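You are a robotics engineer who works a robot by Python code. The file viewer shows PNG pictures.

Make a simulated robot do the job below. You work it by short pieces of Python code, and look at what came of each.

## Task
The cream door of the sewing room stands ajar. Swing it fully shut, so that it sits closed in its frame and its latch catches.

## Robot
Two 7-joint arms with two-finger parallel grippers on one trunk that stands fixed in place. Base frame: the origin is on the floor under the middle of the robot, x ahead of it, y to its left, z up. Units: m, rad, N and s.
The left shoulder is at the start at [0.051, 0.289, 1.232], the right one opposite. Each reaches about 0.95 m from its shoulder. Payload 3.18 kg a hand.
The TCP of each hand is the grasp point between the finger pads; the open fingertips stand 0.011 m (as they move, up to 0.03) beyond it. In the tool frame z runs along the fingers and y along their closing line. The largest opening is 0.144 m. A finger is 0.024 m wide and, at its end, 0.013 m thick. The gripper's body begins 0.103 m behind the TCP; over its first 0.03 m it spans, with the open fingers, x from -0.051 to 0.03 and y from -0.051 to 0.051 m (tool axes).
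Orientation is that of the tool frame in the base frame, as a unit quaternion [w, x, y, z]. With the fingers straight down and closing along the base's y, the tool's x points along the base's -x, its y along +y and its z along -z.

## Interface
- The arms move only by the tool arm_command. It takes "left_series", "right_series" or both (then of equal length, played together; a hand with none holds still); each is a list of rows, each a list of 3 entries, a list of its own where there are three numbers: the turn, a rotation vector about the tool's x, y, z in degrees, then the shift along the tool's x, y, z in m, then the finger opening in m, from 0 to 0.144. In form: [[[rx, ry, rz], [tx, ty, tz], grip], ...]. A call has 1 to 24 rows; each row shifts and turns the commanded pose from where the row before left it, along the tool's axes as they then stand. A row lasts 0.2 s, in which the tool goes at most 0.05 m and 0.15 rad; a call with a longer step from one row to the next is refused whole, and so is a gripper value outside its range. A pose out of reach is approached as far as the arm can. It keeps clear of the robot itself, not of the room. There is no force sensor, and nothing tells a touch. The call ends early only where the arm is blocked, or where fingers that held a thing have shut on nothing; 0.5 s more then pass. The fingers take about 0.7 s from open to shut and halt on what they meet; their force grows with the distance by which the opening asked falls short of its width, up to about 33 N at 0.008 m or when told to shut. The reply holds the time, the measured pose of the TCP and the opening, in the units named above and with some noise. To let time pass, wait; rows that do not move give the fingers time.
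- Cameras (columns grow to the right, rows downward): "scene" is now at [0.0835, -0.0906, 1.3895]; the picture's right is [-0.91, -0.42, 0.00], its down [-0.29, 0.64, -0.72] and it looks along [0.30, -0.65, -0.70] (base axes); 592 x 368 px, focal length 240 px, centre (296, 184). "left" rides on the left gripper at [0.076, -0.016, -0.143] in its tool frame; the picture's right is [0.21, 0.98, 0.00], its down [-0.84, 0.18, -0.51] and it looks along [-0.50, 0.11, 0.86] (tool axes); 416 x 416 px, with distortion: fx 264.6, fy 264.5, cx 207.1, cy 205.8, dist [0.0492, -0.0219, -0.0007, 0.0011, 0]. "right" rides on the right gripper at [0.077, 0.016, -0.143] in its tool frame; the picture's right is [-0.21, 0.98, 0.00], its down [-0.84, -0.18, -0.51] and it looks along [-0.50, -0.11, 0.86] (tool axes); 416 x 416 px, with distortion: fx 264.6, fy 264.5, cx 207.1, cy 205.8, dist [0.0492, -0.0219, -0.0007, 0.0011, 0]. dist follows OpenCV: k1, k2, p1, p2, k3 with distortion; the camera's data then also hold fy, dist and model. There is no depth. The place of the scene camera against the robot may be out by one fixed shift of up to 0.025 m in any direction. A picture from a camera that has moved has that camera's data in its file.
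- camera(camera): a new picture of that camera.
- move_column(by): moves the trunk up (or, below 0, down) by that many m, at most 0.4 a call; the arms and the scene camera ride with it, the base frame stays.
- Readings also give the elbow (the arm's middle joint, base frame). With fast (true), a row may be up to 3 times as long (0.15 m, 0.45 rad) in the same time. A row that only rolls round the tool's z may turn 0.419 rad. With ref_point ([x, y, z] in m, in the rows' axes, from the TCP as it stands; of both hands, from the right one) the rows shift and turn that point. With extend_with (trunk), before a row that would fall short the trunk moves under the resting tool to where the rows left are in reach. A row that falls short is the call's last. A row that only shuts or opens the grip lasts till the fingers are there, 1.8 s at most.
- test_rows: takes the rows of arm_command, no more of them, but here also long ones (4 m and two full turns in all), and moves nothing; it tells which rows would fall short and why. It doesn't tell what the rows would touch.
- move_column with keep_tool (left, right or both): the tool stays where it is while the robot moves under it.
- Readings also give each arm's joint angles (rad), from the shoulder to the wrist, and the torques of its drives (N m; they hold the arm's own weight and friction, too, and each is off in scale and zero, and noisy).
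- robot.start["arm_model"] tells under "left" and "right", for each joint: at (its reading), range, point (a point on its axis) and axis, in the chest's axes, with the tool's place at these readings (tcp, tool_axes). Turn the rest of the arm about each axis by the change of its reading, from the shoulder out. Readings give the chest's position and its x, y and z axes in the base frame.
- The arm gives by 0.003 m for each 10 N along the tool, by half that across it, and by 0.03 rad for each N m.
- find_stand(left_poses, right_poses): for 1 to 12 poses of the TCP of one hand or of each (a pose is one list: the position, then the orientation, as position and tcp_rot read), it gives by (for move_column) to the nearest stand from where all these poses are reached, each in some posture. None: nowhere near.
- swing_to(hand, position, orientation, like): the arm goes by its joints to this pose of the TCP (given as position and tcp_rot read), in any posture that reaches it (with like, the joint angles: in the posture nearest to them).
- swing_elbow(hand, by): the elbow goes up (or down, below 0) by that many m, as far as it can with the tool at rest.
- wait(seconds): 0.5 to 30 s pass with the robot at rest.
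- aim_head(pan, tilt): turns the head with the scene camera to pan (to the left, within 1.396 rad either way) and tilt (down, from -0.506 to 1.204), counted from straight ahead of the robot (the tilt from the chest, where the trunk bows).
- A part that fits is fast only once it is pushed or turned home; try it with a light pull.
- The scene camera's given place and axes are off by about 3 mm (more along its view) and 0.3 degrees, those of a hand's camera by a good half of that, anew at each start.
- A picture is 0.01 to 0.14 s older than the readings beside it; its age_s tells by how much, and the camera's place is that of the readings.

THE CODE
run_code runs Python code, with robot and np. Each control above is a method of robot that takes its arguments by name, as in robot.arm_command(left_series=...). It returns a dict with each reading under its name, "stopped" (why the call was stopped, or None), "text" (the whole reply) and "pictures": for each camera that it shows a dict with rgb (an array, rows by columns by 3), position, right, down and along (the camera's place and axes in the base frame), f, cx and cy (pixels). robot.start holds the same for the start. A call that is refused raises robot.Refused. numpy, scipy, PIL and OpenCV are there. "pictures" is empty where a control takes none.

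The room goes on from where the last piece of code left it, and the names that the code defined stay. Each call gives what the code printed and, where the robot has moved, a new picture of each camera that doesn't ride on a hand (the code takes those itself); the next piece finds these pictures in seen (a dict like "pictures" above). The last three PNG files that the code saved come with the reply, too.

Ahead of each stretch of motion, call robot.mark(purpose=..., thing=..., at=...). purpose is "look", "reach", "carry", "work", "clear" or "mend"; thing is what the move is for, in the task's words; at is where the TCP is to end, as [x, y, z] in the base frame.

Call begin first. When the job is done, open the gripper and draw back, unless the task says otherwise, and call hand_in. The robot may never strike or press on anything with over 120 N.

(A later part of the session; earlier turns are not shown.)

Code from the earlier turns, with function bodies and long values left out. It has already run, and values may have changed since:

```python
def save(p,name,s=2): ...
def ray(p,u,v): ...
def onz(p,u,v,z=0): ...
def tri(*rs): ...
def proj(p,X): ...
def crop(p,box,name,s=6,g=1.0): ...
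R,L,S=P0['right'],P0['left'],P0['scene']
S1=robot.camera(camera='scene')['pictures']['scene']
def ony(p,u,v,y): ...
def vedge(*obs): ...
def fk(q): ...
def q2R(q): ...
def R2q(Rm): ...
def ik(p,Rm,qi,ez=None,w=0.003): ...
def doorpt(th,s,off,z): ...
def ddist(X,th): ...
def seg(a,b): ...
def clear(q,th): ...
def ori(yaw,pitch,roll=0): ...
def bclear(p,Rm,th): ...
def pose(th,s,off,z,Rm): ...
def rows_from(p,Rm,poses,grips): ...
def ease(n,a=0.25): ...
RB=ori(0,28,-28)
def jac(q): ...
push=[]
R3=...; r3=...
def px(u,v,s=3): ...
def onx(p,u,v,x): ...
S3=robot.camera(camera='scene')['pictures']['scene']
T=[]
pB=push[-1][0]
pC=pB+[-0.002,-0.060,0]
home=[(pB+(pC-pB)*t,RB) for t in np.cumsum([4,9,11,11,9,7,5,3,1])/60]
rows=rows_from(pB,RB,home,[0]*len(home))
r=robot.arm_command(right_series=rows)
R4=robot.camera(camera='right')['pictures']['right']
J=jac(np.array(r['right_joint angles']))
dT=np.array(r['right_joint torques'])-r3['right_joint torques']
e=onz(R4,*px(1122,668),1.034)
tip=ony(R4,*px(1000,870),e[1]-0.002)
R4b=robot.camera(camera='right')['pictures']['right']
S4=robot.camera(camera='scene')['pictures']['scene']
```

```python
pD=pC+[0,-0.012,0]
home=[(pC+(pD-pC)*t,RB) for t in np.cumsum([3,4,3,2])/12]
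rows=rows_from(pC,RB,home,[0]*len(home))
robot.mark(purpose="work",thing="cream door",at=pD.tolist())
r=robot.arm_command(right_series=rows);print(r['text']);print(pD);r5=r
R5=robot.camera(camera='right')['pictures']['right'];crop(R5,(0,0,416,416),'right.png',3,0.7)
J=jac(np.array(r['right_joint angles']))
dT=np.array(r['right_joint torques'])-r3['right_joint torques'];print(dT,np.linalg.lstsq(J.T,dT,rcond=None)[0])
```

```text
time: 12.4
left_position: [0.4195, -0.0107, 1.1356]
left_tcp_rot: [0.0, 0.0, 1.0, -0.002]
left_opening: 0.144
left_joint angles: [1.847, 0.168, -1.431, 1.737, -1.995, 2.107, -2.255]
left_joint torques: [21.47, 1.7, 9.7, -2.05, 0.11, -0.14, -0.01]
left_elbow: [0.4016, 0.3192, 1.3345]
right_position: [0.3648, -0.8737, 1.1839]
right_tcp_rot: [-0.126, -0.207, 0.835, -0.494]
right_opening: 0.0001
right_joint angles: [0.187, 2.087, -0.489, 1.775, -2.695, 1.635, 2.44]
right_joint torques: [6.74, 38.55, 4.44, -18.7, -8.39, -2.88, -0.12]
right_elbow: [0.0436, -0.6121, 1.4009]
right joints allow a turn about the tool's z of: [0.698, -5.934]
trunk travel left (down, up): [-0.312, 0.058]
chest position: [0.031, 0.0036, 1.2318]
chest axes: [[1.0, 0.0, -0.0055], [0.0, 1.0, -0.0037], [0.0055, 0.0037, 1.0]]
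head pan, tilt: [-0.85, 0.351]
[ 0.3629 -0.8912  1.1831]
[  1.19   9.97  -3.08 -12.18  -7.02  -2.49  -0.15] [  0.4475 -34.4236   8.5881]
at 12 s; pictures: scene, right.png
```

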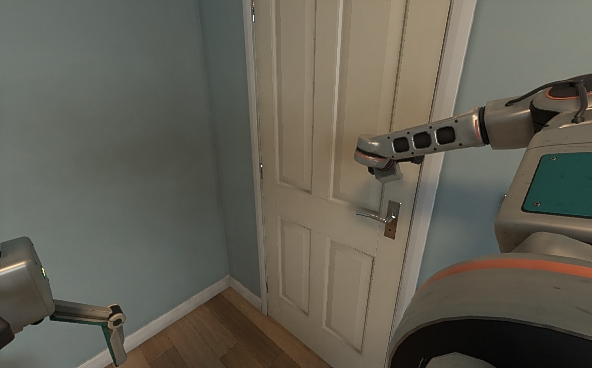

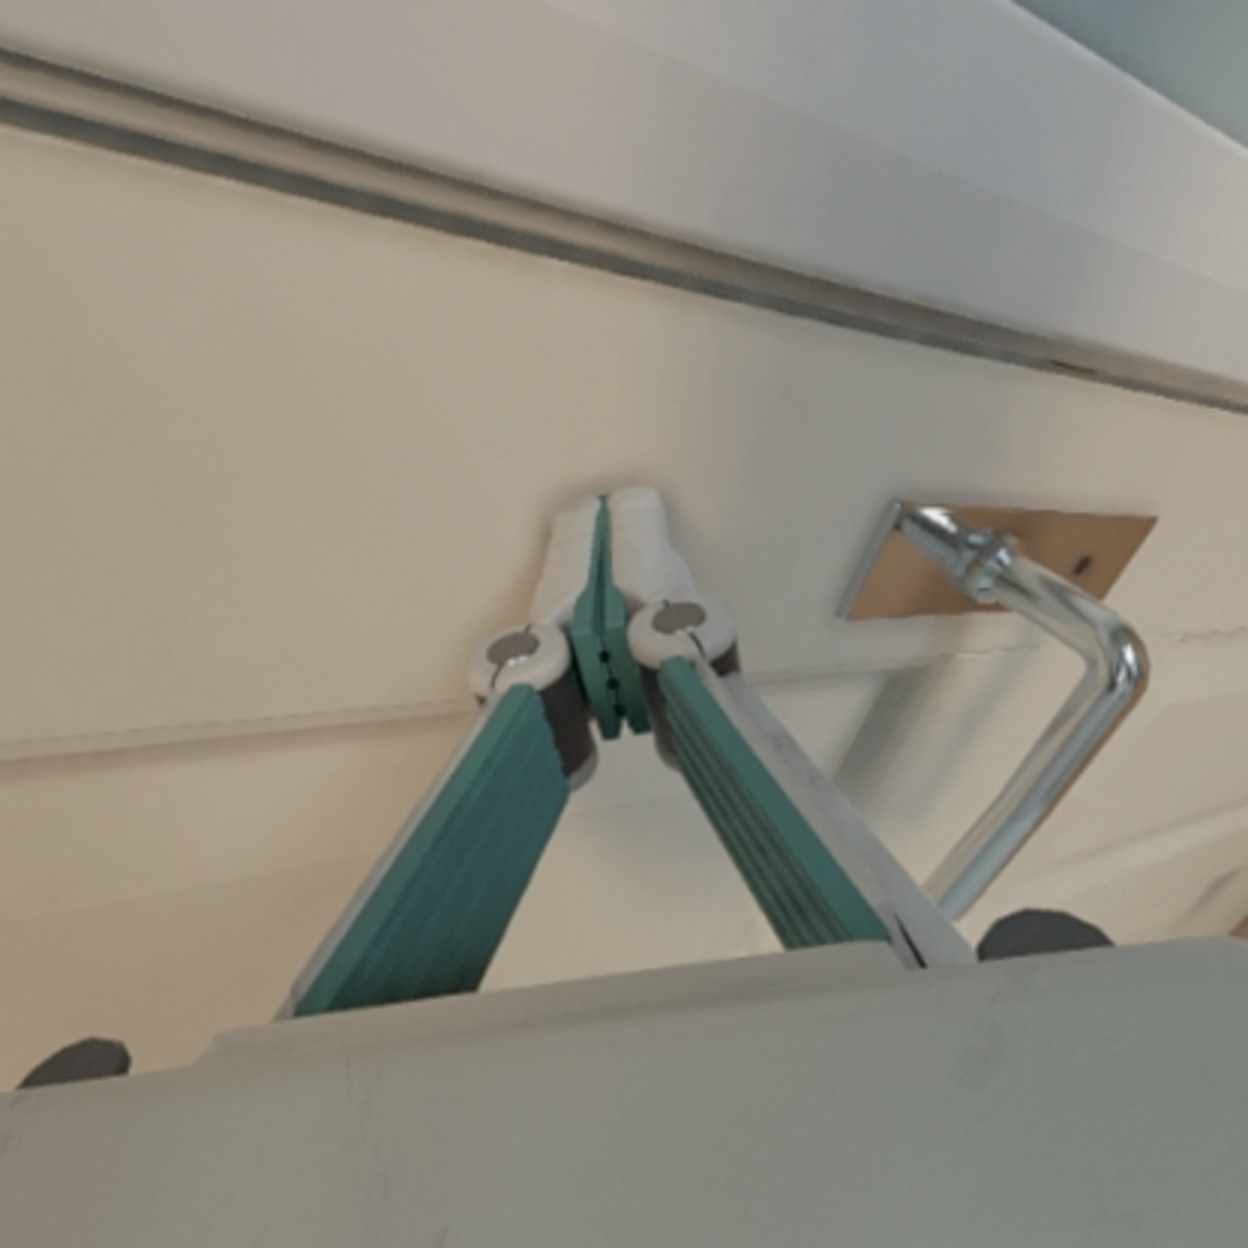

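```python
for nme,p_,a,b in [('R3',R3,(1085,718),(935,880)),('R5',R5,(1105,712),(950,897))]:
    A_=onz(p_,*px(*a),1.034);B_=onz(p_,*px(*b),1.034);print(nme,A_,B_,np.degrees(np.arctan2(A_[1]-B_[1],B_[0]-A_[0])))
pE=pD+[-0.015,0.17,0.02]
n=9
back=[(pD+np.array([-0.015*t*t,0.17*t,0.02*t*t]),RB) for t in ease(n,0.4)]
gb=[0,0,0,0.03,0.07,0.11,0.144,0.144,0.144]
rows=rows_from(pD,RB,back,gb)
print([b[0] for b in back]);print(robot.test_rows(right_series=rows)['text'])
S5=robot.camera(camera='scene')['pictures']['scene']
crop(S5,(320,130,480,300),'b.png',6,0.8)
```

```text
R3 [ 0.3907 -0.788   1.034 ] [ 0.4698 -0.7958  1.034 ] 5.656165742602665
R5 [ 0.3867 -0.8391  1.034 ] [ 0.4719 -0.8439  1.034 ] 3.164235213764456
[array([ 0.3629, -0.8868,  1.1832]), array([ 0.3628, -0.8738,  1.1834]), array([ 0.3622, -0.8521,  1.1842]), array([ 0.3604, -0.8218,  1.1865]), array([ 0.3577, -0.7906,  1.1902]), array([ 0.354 , -0.7602,  1.195 ]), array([ 0.3509, -0.7385,  1.1993]), array([ 0.3487, -0.7255,  1.2021]), array([ 0.3479, -0.7212,  1.2031])]
every row is in reach
at 12 s; pictures: scene, b.png
```

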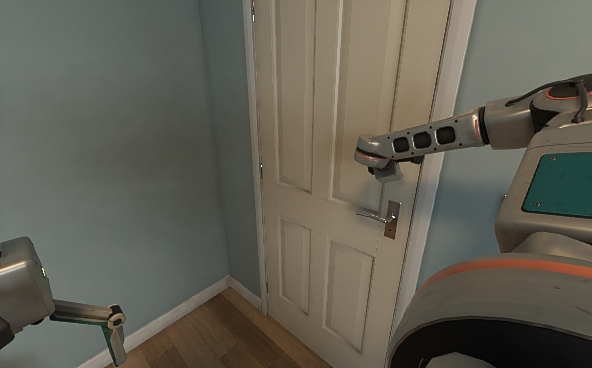

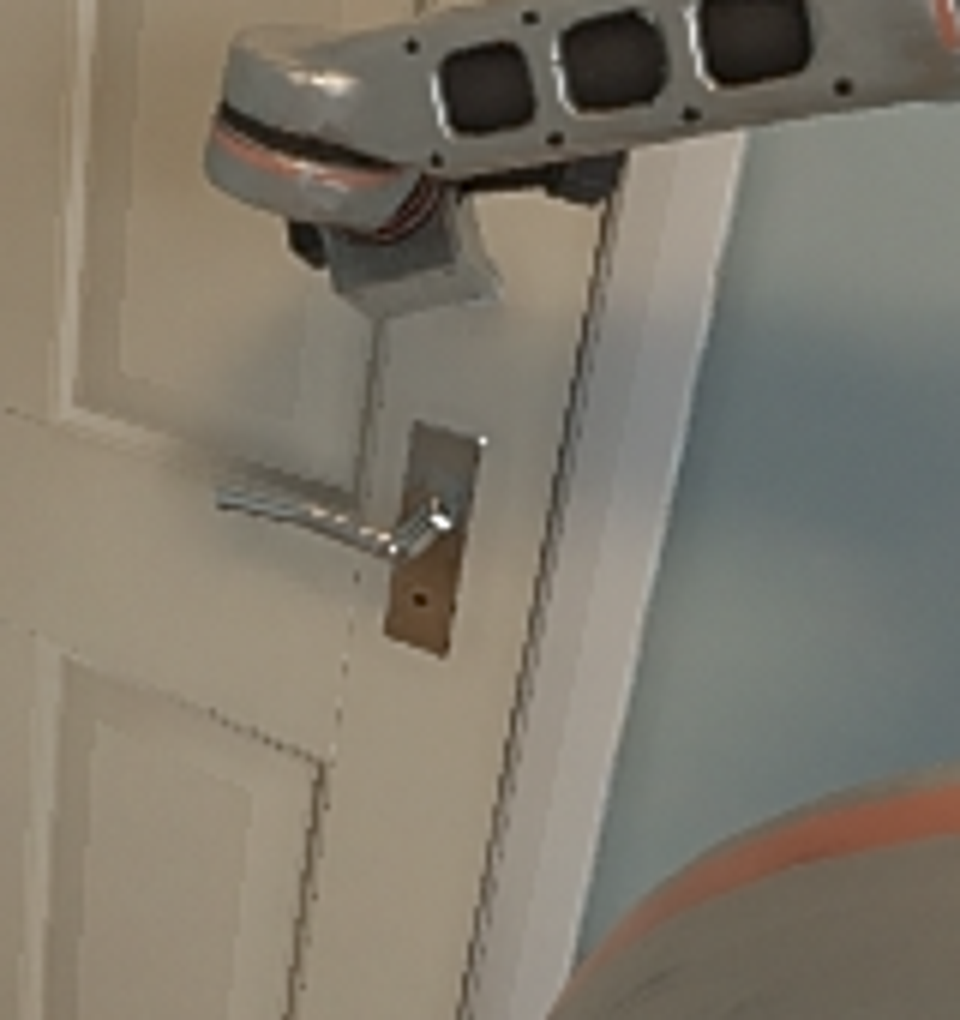

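```python
robot.mark(purpose="clear",thing="cream door",at=back[-1][0].tolist())
r=robot.arm_command(right_series=rows);print(r['text'])
R6=robot.camera(camera='right')['pictures']['right'];crop(R6,(0,0,416,416),'right.png',3,0.7)
S6=robot.camera(camera='scene')['pictures']['scene']
crop(S6,(320,130,480,300),'b.png',6,0.8)
```

```text
time: 14.8
left_position: [0.4189, -0.0146, 1.1363]
left_tcp_rot: [0.0, 0.0, 1.0, 0.0]
left_opening: 0.144
left_joint angles: [1.848, 0.168, -1.431, 1.737, -1.995, 2.107, -2.255]
left_joint torques: [21.13, 2.14, 10.14, -2.25, 0.02, -0.11, -0.12]
left_elbow: [0.4016, 0.3192, 1.3345]
right_position: [0.3487, -0.7191, 1.2027]
right_tcp_rot: [-0.124, -0.208, 0.831, -0.5]
right_opening: 0.1437
right_joint angles: [0.131, 2.278, -0.309, 2.199, -2.658, 1.958, 2.59]
right_joint torques: [5.35, 24.8, 6.62, -6.1, -1.24, -0.04, 0.06]
right_elbow: [0.0525, -0.5713, 1.4637]
right joints allow a turn about the tool's z of: [0.524, -5.76]
trunk travel left (down, up): [-0.312, 0.058]
chest position: [0.0309, -0.0, 1.2323]
chest axes: [[1.0, 0.0, -0.0059], [0.0, 1.0, -0.0001], [0.0059, 0.0001, 1.0]]
head pan, tilt: [-0.85, 0.351]
at 15 s; pictures: scene, right.png, b.png
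```

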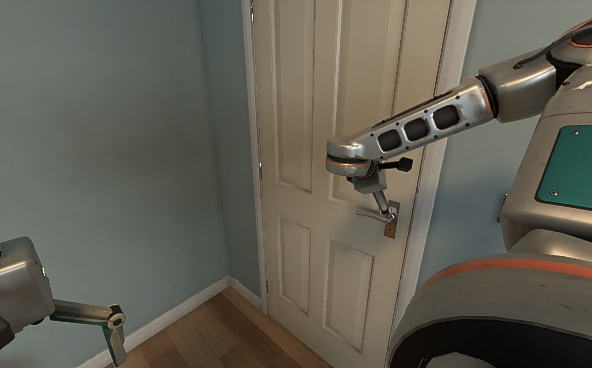

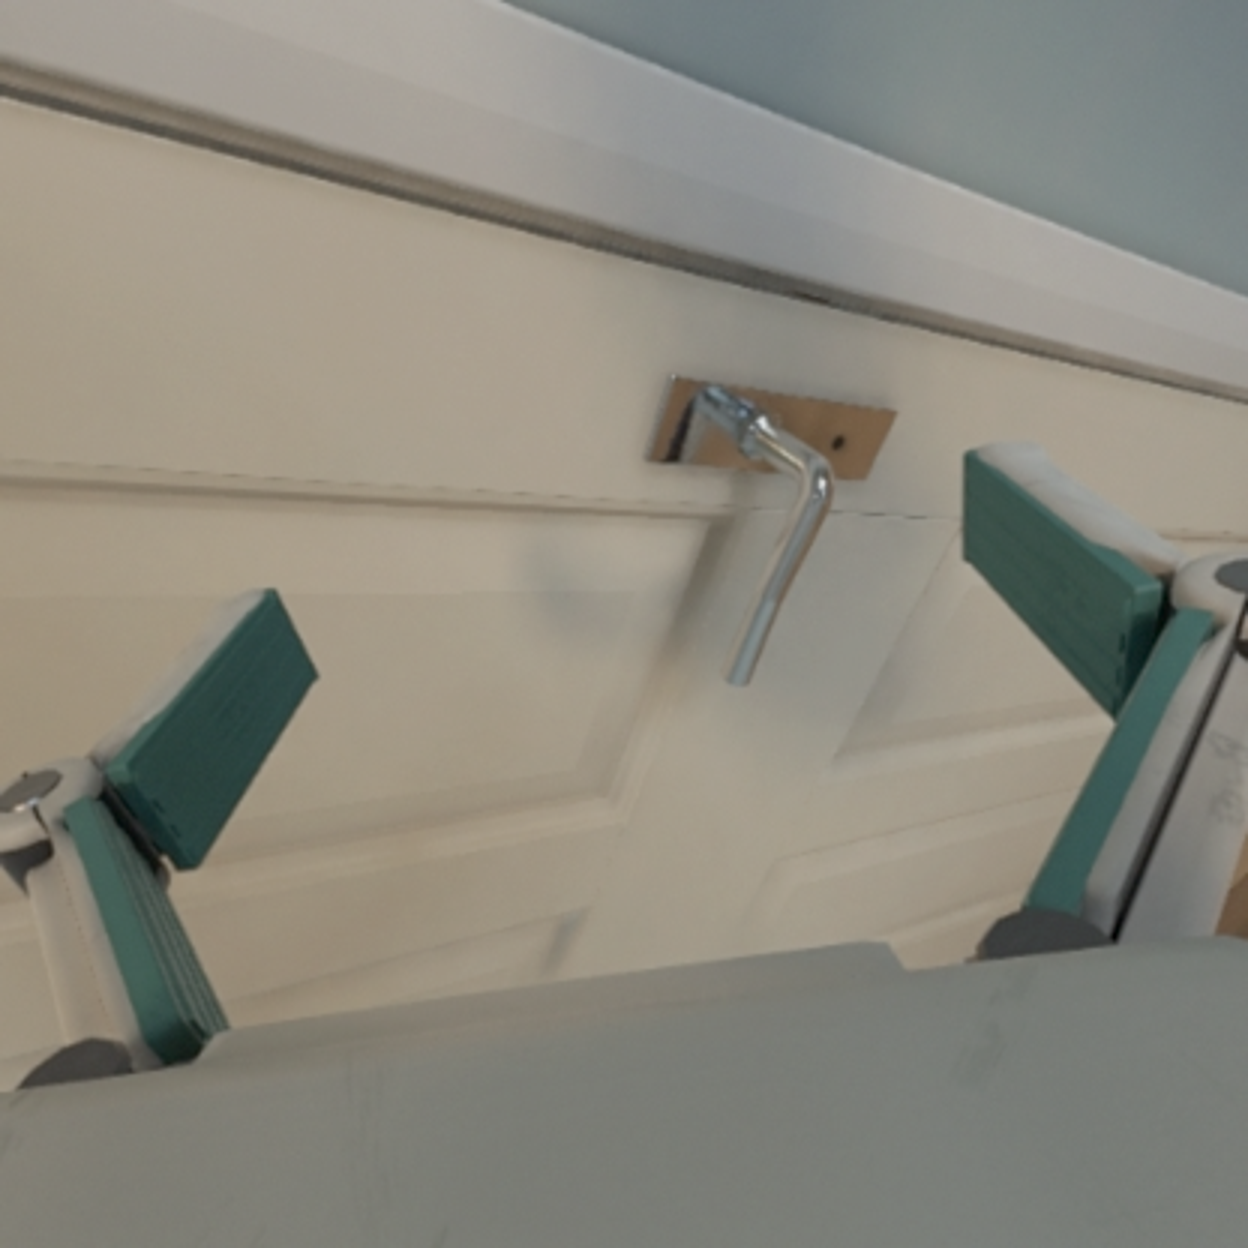

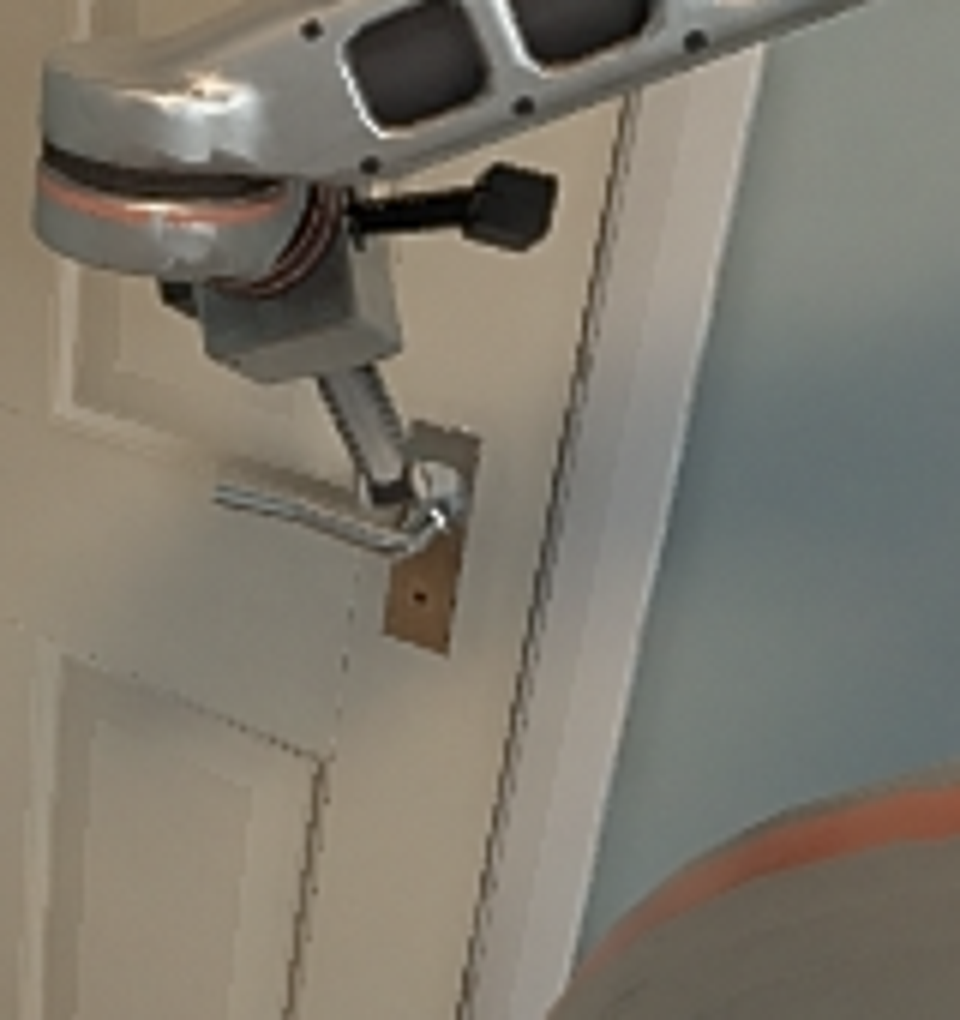

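```python
R7=robot.camera(camera='right')['pictures']['right']
zk=ony(R5,*px(1082,565),-0.899)[2]
for nme,p_,uv in [('before strike',R3,(1079,570)),('on strike',R4,(1081,565)),('pressed home',R5,(1082,565)),('released',R6,(839,442))]:
    print(nme,onz(p_,*px(*uv),zk))
print('lever',onz(R6,*px(815,505),1.034),onz(R6,*px(738,678),1.034))
crop(R7,(200,70,320,240),'a.png',7,0.7)
```

```text
before strike [ 0.3755 -0.8452  0.9638]
on strike [ 0.3731 -0.8861  0.9638]
pressed home [ 0.3732 -0.899   0.9638]
released [ 0.3722 -0.8979  0.9638]
lever [ 0.3788 -0.8319  1.034 ] [ 0.4732 -0.832   1.034 ]
at 15 s; pictures: a.png
```

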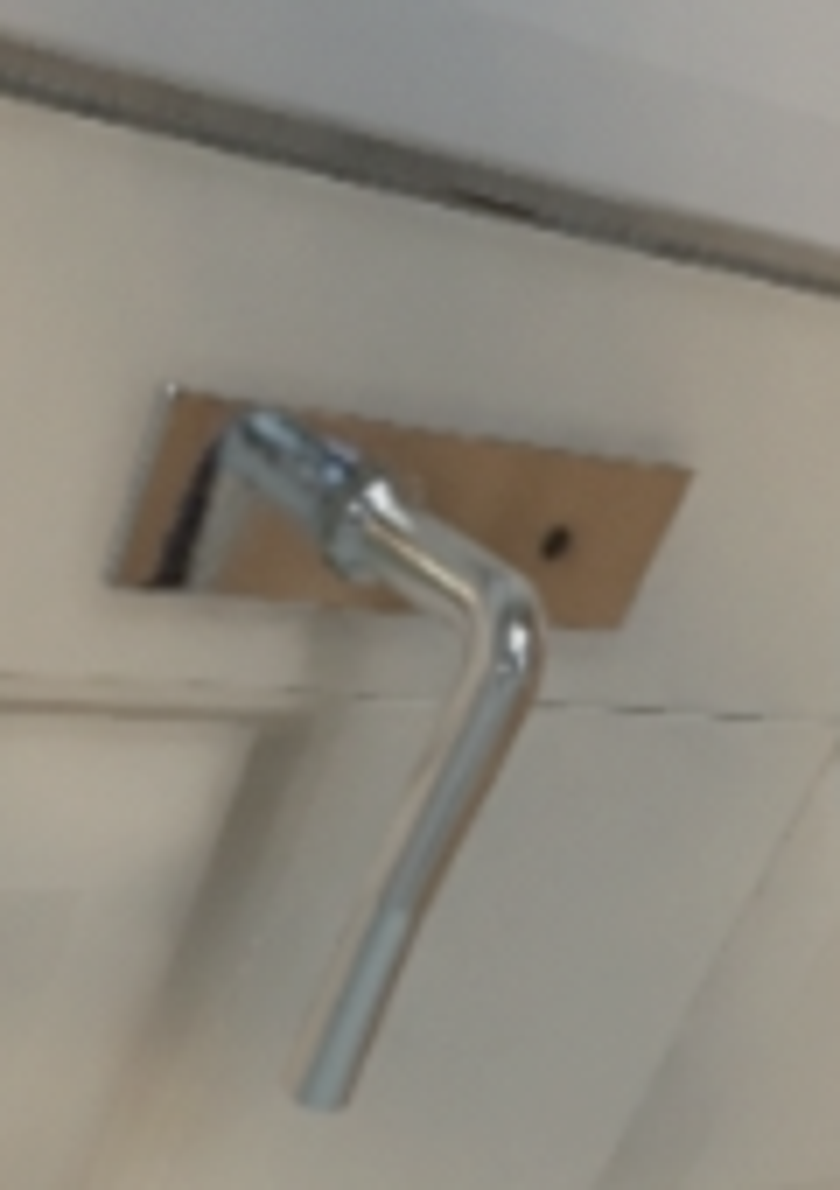

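Request:
hand_in()

```text
Handed in.
```

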